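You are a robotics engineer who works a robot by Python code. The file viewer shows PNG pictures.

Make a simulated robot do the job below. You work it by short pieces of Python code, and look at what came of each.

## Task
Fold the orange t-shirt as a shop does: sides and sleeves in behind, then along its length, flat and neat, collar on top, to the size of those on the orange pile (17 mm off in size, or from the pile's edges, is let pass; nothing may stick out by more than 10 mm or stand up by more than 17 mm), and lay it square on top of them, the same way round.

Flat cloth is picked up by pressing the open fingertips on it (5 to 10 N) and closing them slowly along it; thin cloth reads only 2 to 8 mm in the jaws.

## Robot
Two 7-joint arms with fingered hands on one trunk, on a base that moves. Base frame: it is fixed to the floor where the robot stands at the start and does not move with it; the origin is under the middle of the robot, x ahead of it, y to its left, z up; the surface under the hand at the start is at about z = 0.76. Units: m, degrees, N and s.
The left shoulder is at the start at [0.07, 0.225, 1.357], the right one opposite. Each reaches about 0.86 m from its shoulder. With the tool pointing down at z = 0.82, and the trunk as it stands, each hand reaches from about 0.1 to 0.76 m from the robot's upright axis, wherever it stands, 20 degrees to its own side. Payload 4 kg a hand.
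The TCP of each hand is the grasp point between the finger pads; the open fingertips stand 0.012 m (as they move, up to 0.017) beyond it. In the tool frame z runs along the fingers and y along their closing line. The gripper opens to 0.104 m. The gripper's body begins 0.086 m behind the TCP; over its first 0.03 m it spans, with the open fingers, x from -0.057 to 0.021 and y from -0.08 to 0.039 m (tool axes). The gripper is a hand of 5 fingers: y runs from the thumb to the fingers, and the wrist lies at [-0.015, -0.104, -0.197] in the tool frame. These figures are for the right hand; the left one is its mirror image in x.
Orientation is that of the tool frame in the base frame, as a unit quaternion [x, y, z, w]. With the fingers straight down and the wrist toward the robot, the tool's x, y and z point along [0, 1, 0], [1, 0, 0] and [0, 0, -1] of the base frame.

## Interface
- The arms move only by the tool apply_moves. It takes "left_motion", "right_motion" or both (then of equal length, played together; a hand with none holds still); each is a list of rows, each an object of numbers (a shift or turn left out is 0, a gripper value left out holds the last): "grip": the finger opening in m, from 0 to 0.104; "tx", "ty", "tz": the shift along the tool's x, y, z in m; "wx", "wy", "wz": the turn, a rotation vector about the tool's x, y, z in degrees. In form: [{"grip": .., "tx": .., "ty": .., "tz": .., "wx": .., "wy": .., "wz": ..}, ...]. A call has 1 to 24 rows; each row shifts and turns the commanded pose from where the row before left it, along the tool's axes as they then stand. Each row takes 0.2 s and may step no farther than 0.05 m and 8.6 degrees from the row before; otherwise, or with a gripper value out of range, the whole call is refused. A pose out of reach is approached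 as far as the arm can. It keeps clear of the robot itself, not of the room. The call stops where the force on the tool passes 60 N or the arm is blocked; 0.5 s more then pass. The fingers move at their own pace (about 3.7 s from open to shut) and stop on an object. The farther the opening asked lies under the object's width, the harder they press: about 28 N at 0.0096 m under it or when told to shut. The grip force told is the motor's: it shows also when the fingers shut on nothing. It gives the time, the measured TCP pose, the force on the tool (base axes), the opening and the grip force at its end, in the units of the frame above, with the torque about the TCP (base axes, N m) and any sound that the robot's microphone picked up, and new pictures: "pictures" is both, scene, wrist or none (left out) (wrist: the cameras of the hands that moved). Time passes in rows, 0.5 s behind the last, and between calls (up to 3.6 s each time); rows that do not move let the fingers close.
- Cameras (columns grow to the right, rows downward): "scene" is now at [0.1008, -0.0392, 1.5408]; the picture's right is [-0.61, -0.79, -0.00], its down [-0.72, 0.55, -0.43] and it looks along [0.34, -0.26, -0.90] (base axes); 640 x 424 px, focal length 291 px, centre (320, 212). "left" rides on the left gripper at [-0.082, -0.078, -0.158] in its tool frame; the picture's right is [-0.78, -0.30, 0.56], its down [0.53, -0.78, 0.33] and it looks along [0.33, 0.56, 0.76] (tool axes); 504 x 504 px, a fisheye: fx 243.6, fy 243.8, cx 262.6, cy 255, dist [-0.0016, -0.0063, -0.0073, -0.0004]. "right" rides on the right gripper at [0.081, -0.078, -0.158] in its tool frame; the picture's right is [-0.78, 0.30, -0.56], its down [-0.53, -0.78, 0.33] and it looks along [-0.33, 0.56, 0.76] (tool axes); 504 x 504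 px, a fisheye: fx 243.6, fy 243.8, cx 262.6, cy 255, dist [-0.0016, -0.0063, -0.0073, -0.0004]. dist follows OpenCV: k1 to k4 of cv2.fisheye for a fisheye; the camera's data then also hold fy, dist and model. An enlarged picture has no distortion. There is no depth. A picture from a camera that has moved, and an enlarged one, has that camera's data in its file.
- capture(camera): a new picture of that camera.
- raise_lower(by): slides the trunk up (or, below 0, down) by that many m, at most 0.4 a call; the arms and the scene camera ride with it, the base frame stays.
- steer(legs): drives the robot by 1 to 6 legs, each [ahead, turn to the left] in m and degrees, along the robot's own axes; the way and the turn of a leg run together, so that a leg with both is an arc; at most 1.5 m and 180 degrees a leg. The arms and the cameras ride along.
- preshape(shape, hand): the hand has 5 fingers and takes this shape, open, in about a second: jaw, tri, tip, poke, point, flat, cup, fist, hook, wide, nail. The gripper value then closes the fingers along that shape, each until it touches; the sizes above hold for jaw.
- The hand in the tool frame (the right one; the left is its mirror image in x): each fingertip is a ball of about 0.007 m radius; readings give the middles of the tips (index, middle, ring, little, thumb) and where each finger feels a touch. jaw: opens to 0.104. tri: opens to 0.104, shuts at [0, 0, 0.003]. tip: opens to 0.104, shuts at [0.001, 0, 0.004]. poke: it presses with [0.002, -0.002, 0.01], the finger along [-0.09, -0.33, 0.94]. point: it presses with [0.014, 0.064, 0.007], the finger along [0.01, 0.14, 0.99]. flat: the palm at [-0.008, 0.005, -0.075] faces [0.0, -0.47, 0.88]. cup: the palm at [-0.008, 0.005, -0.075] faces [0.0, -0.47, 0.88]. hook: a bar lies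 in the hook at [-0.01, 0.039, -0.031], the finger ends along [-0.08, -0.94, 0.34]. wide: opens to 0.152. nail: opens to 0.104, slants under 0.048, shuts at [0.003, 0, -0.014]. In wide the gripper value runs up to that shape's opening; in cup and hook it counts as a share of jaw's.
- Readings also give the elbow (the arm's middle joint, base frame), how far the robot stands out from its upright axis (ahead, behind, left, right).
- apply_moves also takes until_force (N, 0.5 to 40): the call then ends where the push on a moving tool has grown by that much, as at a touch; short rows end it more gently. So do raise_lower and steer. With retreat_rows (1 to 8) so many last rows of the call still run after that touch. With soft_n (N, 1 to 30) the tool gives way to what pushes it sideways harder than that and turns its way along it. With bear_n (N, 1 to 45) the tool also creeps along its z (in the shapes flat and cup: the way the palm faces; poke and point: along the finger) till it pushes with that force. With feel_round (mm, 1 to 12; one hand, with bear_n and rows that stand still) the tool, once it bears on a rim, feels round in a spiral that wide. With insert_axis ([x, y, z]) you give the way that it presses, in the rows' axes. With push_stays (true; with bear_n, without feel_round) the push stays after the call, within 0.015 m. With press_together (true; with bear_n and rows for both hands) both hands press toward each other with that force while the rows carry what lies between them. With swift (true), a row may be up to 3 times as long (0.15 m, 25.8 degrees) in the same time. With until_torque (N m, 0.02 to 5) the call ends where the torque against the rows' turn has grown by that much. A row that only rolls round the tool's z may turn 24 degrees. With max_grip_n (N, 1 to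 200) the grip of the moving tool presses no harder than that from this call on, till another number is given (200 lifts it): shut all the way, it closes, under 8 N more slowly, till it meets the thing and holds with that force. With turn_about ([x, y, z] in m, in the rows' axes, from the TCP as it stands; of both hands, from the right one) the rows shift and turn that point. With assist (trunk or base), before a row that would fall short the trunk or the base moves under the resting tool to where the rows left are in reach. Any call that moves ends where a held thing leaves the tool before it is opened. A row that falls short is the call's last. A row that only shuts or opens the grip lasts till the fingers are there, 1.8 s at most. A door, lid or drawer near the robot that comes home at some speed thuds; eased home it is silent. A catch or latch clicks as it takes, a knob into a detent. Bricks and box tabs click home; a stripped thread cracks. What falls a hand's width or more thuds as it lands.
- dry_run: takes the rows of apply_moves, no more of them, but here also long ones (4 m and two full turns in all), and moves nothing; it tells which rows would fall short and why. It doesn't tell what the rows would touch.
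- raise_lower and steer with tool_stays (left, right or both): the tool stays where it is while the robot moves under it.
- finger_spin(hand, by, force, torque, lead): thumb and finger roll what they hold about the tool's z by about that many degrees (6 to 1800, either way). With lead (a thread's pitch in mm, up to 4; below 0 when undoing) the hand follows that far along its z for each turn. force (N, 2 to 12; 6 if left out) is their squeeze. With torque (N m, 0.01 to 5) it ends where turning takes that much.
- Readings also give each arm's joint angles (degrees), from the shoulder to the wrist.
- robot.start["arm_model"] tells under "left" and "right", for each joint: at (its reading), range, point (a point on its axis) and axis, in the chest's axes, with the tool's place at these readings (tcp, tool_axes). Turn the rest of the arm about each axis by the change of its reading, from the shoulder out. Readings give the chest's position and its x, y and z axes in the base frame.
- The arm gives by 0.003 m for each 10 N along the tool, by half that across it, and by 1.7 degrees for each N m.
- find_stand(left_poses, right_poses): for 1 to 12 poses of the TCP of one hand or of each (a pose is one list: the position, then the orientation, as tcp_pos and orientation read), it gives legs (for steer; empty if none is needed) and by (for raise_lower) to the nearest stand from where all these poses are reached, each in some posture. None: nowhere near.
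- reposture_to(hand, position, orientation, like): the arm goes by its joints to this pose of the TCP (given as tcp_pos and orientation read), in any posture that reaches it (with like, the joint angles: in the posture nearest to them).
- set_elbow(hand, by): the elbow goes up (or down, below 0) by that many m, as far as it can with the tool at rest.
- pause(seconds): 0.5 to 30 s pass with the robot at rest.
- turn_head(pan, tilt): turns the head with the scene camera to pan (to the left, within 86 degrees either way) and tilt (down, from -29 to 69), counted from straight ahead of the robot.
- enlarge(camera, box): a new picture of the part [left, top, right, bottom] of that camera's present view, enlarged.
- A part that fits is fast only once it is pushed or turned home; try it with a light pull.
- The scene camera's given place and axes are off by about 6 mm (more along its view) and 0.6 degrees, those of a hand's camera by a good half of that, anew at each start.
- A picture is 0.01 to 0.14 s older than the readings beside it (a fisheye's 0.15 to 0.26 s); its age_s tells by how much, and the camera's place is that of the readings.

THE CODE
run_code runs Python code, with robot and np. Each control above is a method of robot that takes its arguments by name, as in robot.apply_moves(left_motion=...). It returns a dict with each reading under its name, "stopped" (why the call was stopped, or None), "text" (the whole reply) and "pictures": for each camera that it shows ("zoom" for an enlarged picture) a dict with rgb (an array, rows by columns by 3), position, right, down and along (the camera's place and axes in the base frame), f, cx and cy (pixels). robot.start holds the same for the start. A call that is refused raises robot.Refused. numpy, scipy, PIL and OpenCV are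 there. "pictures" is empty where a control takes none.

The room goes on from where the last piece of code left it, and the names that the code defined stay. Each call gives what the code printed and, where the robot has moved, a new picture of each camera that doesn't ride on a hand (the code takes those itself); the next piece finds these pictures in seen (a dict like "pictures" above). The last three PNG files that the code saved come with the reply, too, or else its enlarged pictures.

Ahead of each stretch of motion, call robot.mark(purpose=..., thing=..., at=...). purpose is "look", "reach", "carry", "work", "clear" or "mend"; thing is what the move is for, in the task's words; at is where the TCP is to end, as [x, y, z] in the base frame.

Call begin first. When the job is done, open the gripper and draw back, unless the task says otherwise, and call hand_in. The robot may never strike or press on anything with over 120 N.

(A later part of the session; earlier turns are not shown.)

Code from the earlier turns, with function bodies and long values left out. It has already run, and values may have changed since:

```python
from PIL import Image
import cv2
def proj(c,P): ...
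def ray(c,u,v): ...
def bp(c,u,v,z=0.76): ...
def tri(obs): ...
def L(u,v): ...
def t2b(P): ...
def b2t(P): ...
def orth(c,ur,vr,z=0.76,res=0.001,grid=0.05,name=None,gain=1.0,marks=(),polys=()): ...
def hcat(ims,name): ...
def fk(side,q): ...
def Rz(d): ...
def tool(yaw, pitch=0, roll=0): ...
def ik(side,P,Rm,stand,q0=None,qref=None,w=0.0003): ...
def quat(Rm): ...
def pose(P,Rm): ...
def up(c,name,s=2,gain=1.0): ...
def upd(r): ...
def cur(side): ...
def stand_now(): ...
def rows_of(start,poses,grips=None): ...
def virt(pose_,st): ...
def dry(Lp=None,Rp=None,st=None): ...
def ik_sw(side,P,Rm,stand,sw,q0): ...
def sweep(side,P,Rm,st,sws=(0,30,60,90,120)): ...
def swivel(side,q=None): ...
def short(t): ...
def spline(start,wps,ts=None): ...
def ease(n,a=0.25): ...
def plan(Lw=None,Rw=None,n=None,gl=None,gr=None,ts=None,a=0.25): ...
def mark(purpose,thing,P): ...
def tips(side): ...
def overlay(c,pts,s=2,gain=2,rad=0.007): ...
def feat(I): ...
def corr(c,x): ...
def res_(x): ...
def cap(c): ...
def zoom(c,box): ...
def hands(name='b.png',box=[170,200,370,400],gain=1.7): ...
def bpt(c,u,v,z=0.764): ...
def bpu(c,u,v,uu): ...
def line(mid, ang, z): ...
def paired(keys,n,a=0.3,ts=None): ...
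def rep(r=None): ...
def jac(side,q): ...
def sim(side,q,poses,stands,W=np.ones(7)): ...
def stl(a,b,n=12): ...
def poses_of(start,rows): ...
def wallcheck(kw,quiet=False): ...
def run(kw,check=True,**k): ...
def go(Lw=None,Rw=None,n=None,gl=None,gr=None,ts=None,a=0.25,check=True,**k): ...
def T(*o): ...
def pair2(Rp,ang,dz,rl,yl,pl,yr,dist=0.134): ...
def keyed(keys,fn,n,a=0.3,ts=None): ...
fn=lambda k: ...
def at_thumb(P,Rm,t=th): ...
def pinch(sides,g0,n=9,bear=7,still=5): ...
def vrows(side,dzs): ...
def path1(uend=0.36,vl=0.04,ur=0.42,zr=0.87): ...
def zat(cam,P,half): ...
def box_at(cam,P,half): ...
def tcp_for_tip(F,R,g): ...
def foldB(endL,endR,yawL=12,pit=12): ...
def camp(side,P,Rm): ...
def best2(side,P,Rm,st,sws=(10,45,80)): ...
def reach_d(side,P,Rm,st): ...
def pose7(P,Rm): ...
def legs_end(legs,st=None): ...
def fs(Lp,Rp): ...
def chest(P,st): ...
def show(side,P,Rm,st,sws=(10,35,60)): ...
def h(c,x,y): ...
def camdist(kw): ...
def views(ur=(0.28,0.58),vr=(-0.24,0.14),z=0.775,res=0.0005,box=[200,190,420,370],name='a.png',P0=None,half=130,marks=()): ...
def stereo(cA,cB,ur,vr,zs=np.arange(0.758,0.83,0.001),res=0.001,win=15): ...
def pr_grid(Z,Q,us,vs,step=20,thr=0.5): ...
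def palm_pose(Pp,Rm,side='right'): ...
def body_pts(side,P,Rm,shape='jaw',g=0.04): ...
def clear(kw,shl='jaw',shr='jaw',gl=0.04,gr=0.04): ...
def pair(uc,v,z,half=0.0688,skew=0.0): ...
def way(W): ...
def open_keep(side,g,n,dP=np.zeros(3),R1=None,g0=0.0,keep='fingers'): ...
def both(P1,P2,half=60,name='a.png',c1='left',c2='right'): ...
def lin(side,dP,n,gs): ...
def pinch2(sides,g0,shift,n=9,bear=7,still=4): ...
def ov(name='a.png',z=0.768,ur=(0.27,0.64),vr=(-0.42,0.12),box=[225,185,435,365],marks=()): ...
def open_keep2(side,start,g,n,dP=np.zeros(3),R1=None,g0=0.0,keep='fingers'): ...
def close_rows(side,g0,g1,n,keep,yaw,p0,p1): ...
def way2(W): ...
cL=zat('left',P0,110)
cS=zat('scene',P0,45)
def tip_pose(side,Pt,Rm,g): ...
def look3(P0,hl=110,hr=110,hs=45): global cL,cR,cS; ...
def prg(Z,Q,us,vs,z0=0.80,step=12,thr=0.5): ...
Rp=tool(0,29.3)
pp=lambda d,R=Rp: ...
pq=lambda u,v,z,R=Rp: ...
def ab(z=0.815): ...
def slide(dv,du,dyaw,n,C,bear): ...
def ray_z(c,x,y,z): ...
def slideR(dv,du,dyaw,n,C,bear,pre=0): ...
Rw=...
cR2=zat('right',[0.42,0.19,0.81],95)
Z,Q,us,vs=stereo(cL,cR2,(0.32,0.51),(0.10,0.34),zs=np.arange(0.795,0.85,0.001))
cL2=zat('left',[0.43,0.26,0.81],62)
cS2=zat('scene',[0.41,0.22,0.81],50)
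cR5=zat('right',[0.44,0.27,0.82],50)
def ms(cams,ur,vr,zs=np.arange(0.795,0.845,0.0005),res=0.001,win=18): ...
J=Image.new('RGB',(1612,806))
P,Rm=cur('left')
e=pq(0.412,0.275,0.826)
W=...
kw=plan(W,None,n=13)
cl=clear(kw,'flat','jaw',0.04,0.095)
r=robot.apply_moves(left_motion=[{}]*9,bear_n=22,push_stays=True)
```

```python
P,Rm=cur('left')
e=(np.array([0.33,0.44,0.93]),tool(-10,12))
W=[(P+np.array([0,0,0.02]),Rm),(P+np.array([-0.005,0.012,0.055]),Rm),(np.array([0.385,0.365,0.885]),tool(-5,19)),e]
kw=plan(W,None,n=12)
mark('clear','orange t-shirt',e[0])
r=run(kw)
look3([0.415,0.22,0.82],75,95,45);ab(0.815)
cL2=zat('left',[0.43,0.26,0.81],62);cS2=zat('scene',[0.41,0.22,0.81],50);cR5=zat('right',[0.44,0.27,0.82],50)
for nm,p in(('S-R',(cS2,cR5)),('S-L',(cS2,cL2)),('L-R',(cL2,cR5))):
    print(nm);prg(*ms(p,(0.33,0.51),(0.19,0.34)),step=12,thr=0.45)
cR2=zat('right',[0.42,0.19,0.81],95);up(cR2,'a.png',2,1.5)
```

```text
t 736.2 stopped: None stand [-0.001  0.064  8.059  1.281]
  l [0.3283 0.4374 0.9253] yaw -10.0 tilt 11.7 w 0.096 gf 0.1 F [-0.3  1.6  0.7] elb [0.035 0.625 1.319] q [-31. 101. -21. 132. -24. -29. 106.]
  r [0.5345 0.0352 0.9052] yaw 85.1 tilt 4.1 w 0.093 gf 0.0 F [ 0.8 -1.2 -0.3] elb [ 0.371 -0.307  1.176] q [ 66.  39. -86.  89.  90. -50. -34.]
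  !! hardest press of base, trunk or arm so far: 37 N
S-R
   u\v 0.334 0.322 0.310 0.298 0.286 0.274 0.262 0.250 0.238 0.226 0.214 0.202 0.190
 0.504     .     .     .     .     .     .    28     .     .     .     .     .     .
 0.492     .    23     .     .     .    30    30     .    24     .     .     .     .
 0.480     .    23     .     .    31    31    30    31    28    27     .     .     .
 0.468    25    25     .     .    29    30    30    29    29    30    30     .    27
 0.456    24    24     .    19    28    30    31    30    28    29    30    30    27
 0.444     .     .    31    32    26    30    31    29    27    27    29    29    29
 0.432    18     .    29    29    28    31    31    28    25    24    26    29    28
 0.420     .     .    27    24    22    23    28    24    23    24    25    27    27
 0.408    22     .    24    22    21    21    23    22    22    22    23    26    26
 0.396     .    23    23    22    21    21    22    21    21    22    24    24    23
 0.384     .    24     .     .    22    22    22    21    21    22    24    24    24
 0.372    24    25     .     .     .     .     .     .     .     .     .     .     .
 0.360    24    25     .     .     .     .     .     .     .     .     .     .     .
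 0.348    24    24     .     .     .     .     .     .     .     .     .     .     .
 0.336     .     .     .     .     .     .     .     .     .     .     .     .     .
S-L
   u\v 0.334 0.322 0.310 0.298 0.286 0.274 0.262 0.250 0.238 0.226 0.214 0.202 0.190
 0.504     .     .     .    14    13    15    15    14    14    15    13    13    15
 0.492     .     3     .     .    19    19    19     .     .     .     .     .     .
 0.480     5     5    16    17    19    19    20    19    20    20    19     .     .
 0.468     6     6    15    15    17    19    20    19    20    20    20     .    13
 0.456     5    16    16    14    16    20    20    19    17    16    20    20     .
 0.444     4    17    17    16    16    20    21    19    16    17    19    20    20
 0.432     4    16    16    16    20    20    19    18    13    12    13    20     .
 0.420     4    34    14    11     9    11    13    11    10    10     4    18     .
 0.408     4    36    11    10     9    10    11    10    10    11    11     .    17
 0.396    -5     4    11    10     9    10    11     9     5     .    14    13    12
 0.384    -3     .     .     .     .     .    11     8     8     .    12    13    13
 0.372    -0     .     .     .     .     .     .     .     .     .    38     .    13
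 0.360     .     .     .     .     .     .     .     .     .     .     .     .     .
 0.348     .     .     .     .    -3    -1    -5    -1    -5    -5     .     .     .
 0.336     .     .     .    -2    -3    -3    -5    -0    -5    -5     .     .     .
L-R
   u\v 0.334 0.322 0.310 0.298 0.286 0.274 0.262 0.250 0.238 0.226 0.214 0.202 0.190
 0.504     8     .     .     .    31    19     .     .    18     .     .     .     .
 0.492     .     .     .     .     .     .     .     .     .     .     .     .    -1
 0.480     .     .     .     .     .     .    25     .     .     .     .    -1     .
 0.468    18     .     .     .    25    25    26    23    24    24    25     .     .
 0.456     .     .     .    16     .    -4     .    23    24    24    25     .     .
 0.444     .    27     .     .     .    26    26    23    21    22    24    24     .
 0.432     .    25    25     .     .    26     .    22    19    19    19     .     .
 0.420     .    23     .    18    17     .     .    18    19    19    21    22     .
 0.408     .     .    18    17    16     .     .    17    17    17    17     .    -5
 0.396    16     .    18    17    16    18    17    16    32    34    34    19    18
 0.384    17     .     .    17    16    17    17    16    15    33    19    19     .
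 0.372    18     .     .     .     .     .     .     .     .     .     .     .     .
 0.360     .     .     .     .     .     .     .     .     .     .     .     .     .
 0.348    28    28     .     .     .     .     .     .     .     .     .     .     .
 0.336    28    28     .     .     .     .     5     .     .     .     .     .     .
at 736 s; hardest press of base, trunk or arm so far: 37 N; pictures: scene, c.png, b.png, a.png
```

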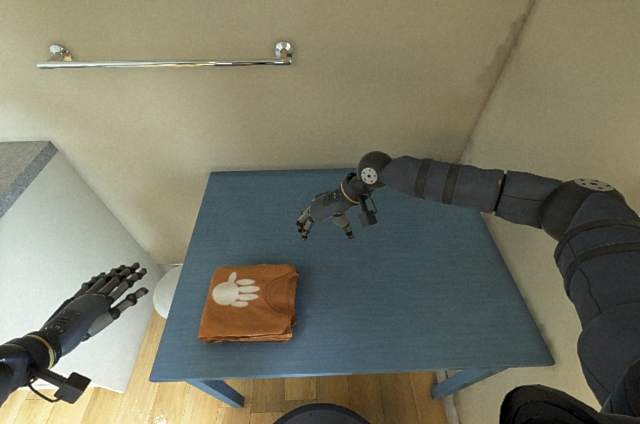

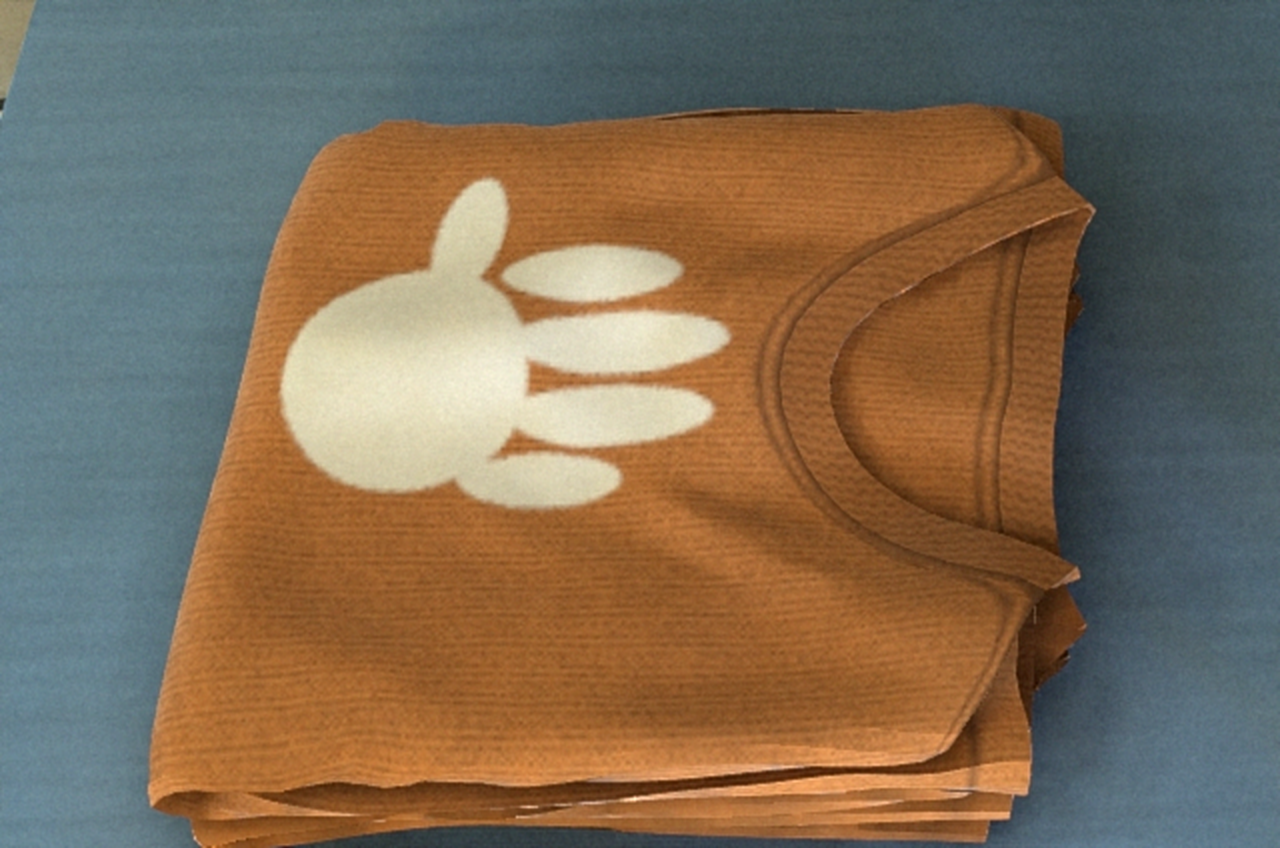

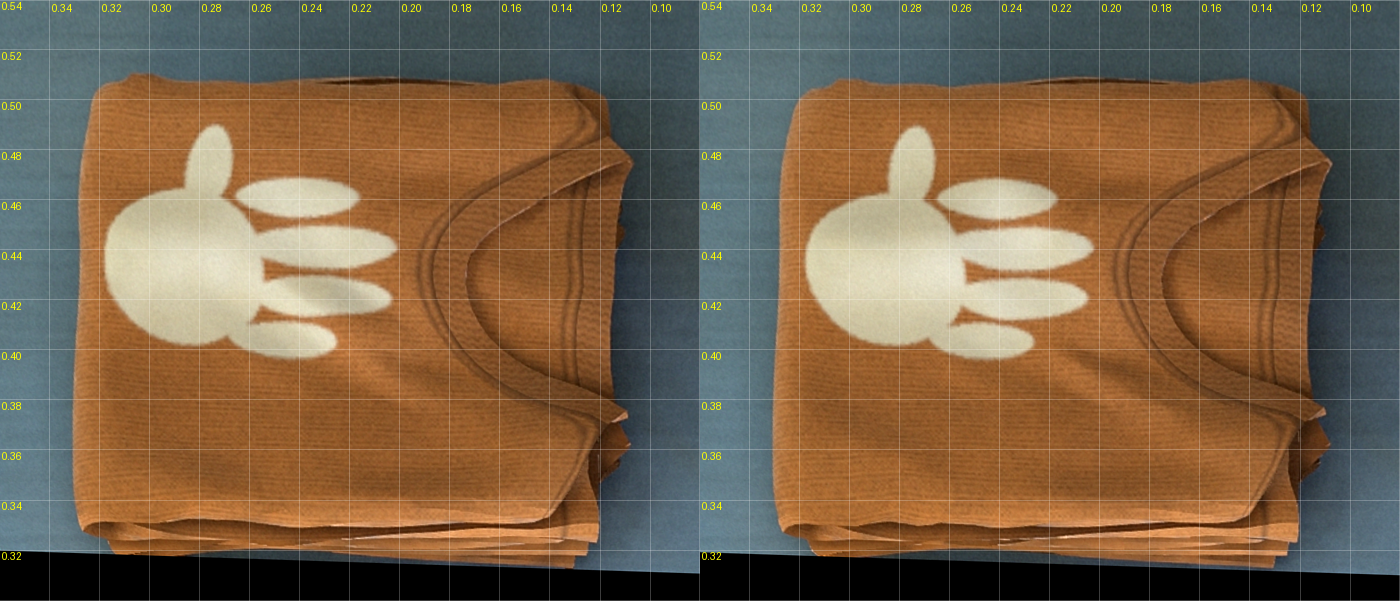

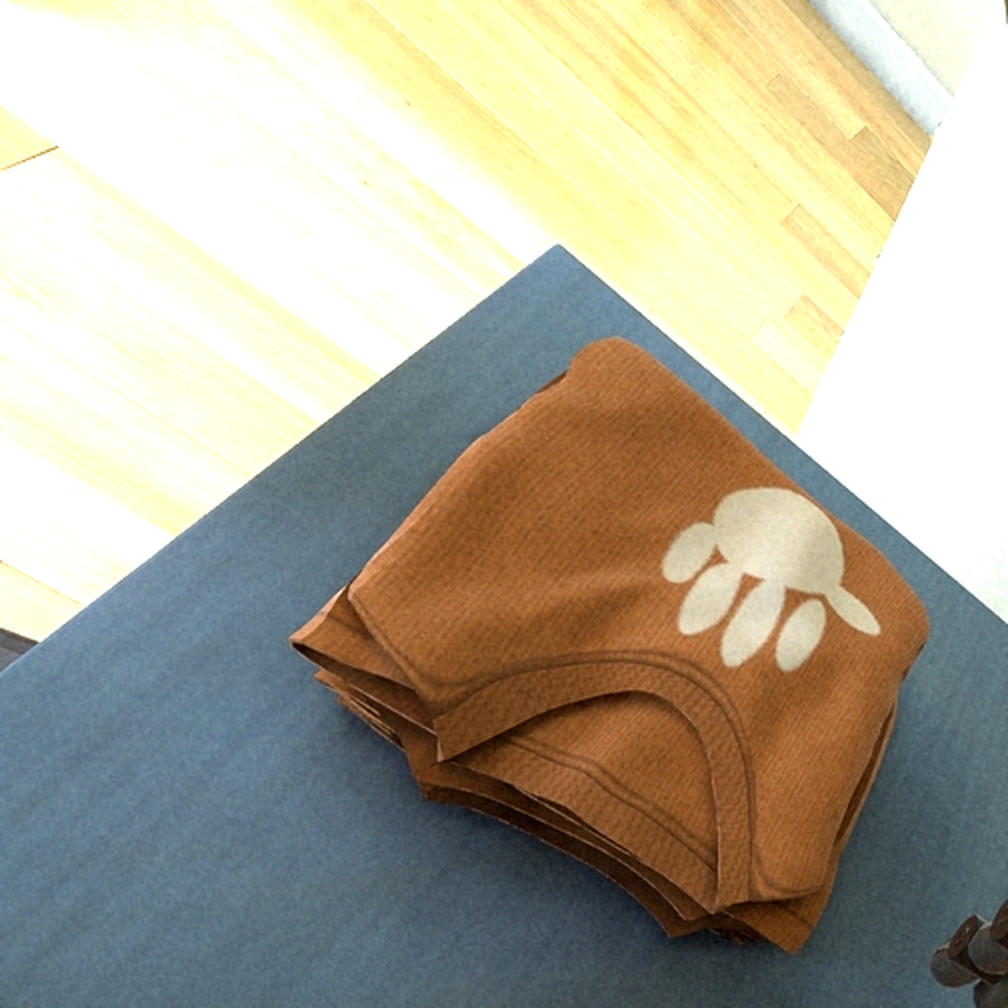

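```python
P,Rm=cur('right')
best=None
for e in [(np.array([0.43,-0.05,0.98]),tool(45,0)),(np.array([0.44,-0.03,0.98]),tool(45,0)),(np.array([0.45,0.0,0.99]),tool(50,0)),(np.array([0.45,0.01,0.99]),tool(35,0))]:
    W=[(P+(e[0]-P)*np.array([0.35,0.2,0.55]),tool(68,0)),e]
    kw=plan(None,W,n=10)
    ok=wallcheck(kw);t=robot.dry_run(**kw)['text'];print(e[0],ok,'every row is in reach' in t)
    if ok and 'every row is in reach' in t and best is None:best=(kw,e)
print(best[1][0] if best else None)
```

```text
pred elbow min v -0.426 z 1.177, wrist min v -0.134 [ 63.  68. -83. 134.  48. -53.  38.]
[ 0.43 -0.05  0.98] False True
  pred elbow min v -0.410 z 1.177, wrist min v -0.114 [ 63.  63. -83. 132.  47. -55.  40.]
[ 0.44 -0.03  0.98] False True
  pred elbow min v -0.389 z 1.177, wrist min v -0.089 [ 67.  58. -83. 128.  52. -56.  35.]
[0.45 0.   0.99] False True
  pred elbow min v -0.370 z 1.178, wrist min v -0.072 [ 65.  53. -82. 131.  40. -68.  56.]
[0.45 0.01 0.99] True True
[0.45 0.01 0.99]
at 736 s; hardest press of base, trunk or arm so far: 37 N; pictures: scene
```

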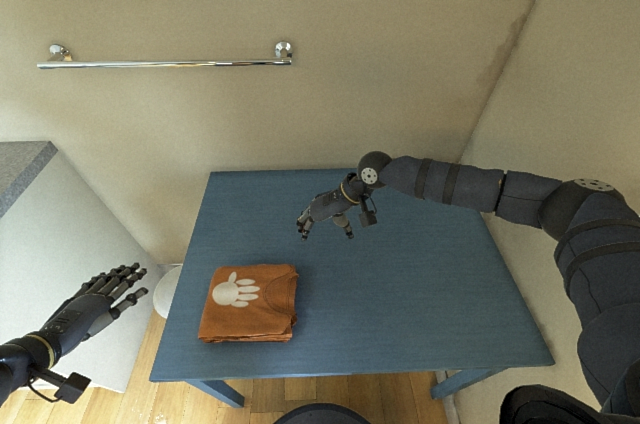

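```python
P,Rm=cur('right')
e=(np.array([0.53,0.04,1.0]),tool(75,0))
kw=plan(None,[(P+(e[0]-P)*0.5,tool(80,-2)),e],n=6)
mark('clear','orange t-shirt',e[0])
r=run(kw)
robot.pause(seconds=1.0)
look3([0.415,0.22,0.81],75,75,50)
cR2=zat('right',[0.42,0.21,0.81],80);up(cR2,'a.png',2,1.4)
Is=[orth(c,(0.29,0.54),(0.08,0.36),z=0.815,res=0.0005,grid=0.02,gain=g,polys=[[(0.328,0.331),(0.505,0.331),(0.505,0.108),(0.328,0.108)]]) for c,g in((cS,1.2),(cR2,1.4))]
J=Image.new('RGB',(Is[0].width*2,Is[0].height));[J.paste(x,(i*Is[0].width,0)) for i,x in enumerate(Is)];J.save('b.png')
```

```text
pred elbow min v -0.334 z 1.179, wrist min v -0.064 [ 74.  45. -83. 102.  86. -51. -14.]
t 737.7 stopped: None stand [-0.001  0.064  8.064  1.281]
  l [0.3288 0.437  0.9251] yaw -10.0 tilt 11.8 w 0.096 gf 0.0 F [-0.9  2.5  0.4] elb [0.035 0.625 1.319] q [-31. 101. -21. 132. -24. -29. 106.]
  r [0.5301 0.0398 0.9993] yaw 74.9 tilt 0.2 w 0.093 gf 0.2 F [-0.2  0.5 -1.2] elb [ 0.365 -0.336  1.214] q [ 74.  46. -83. 102.  86. -51. -14.]
  !! hardest press of base, trunk or arm so far: 37 N
at 739 s; hardest press of base, trunk or arm so far: 37 N; pictures: scene, c.png, a.png, b.png
```

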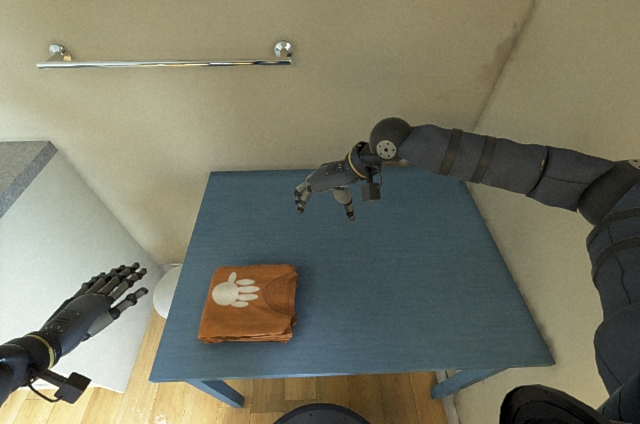

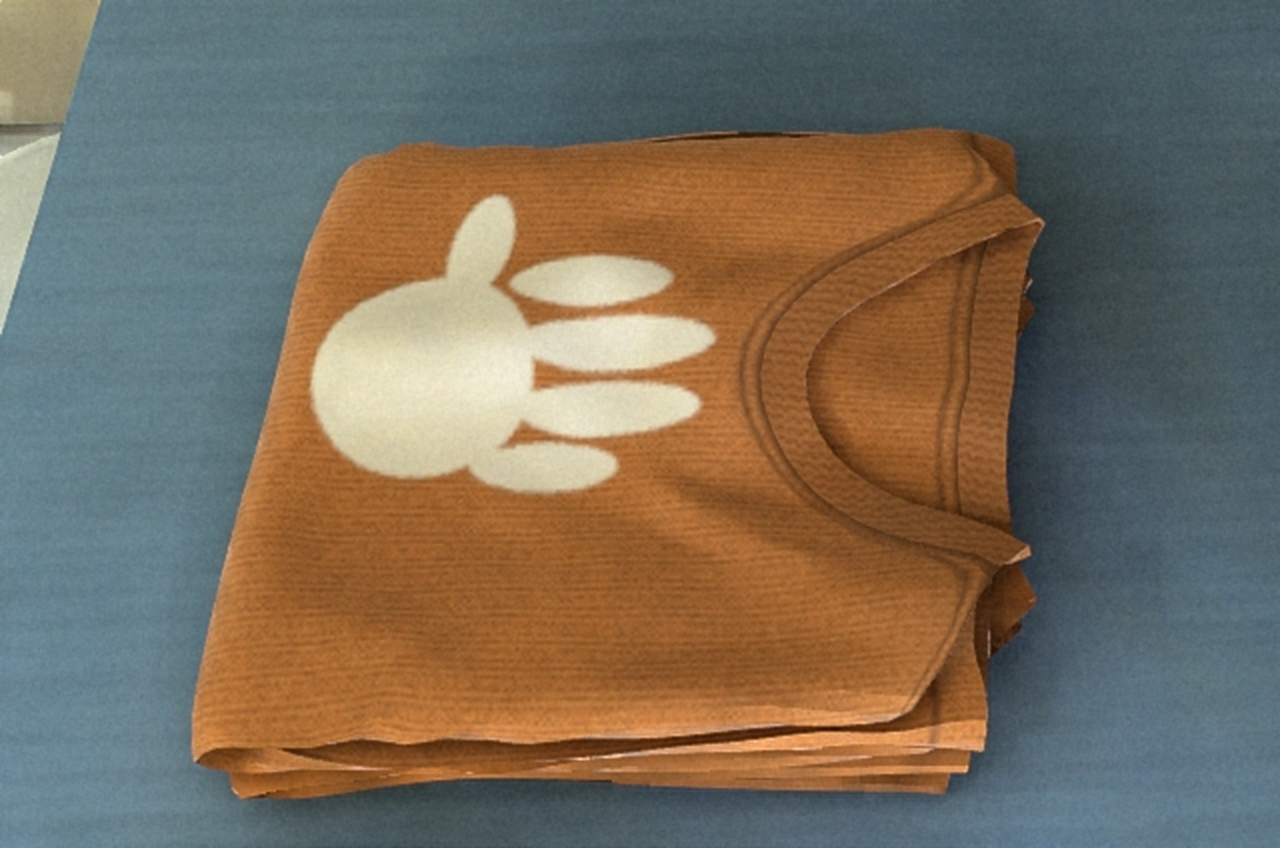

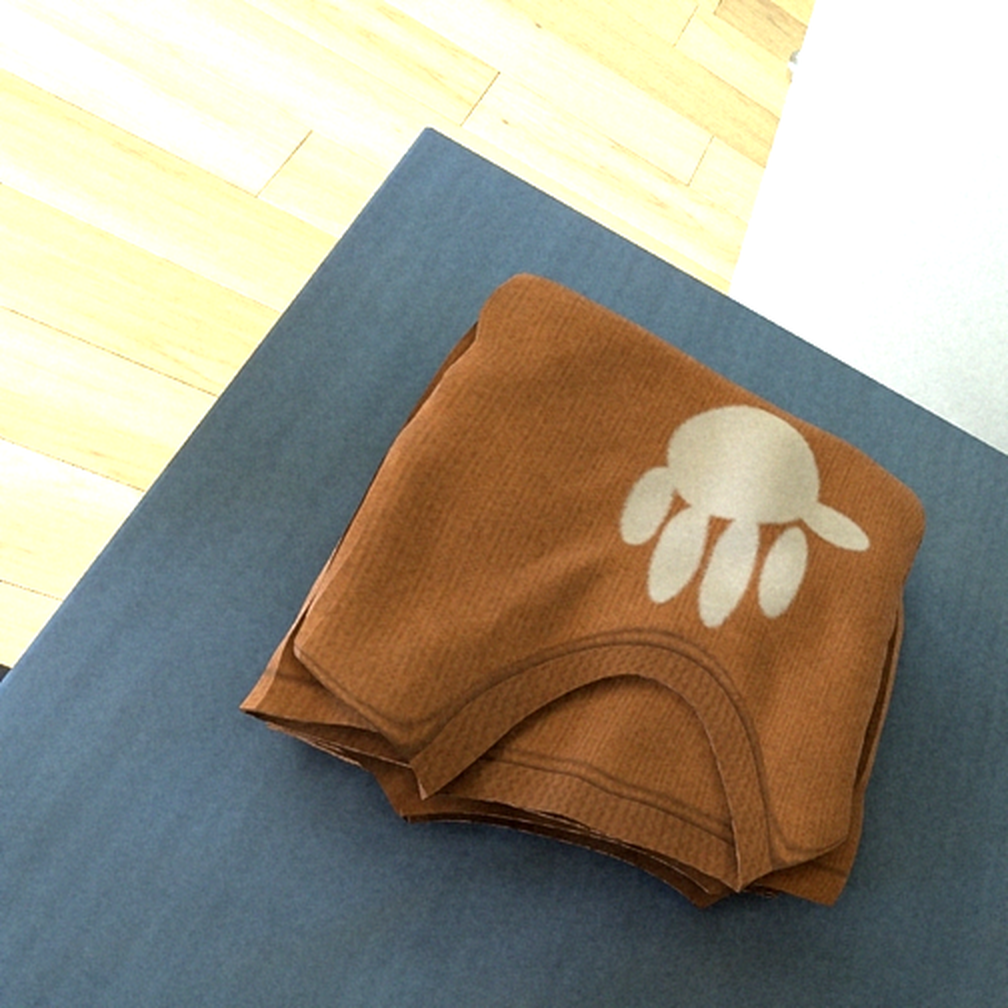

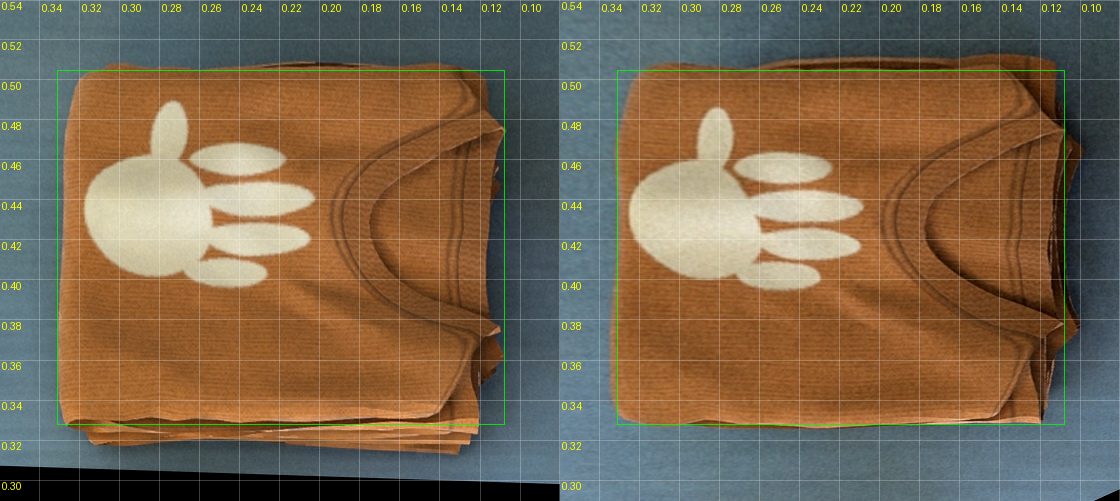

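Request:
hand_in()

```text
Handed in.
```

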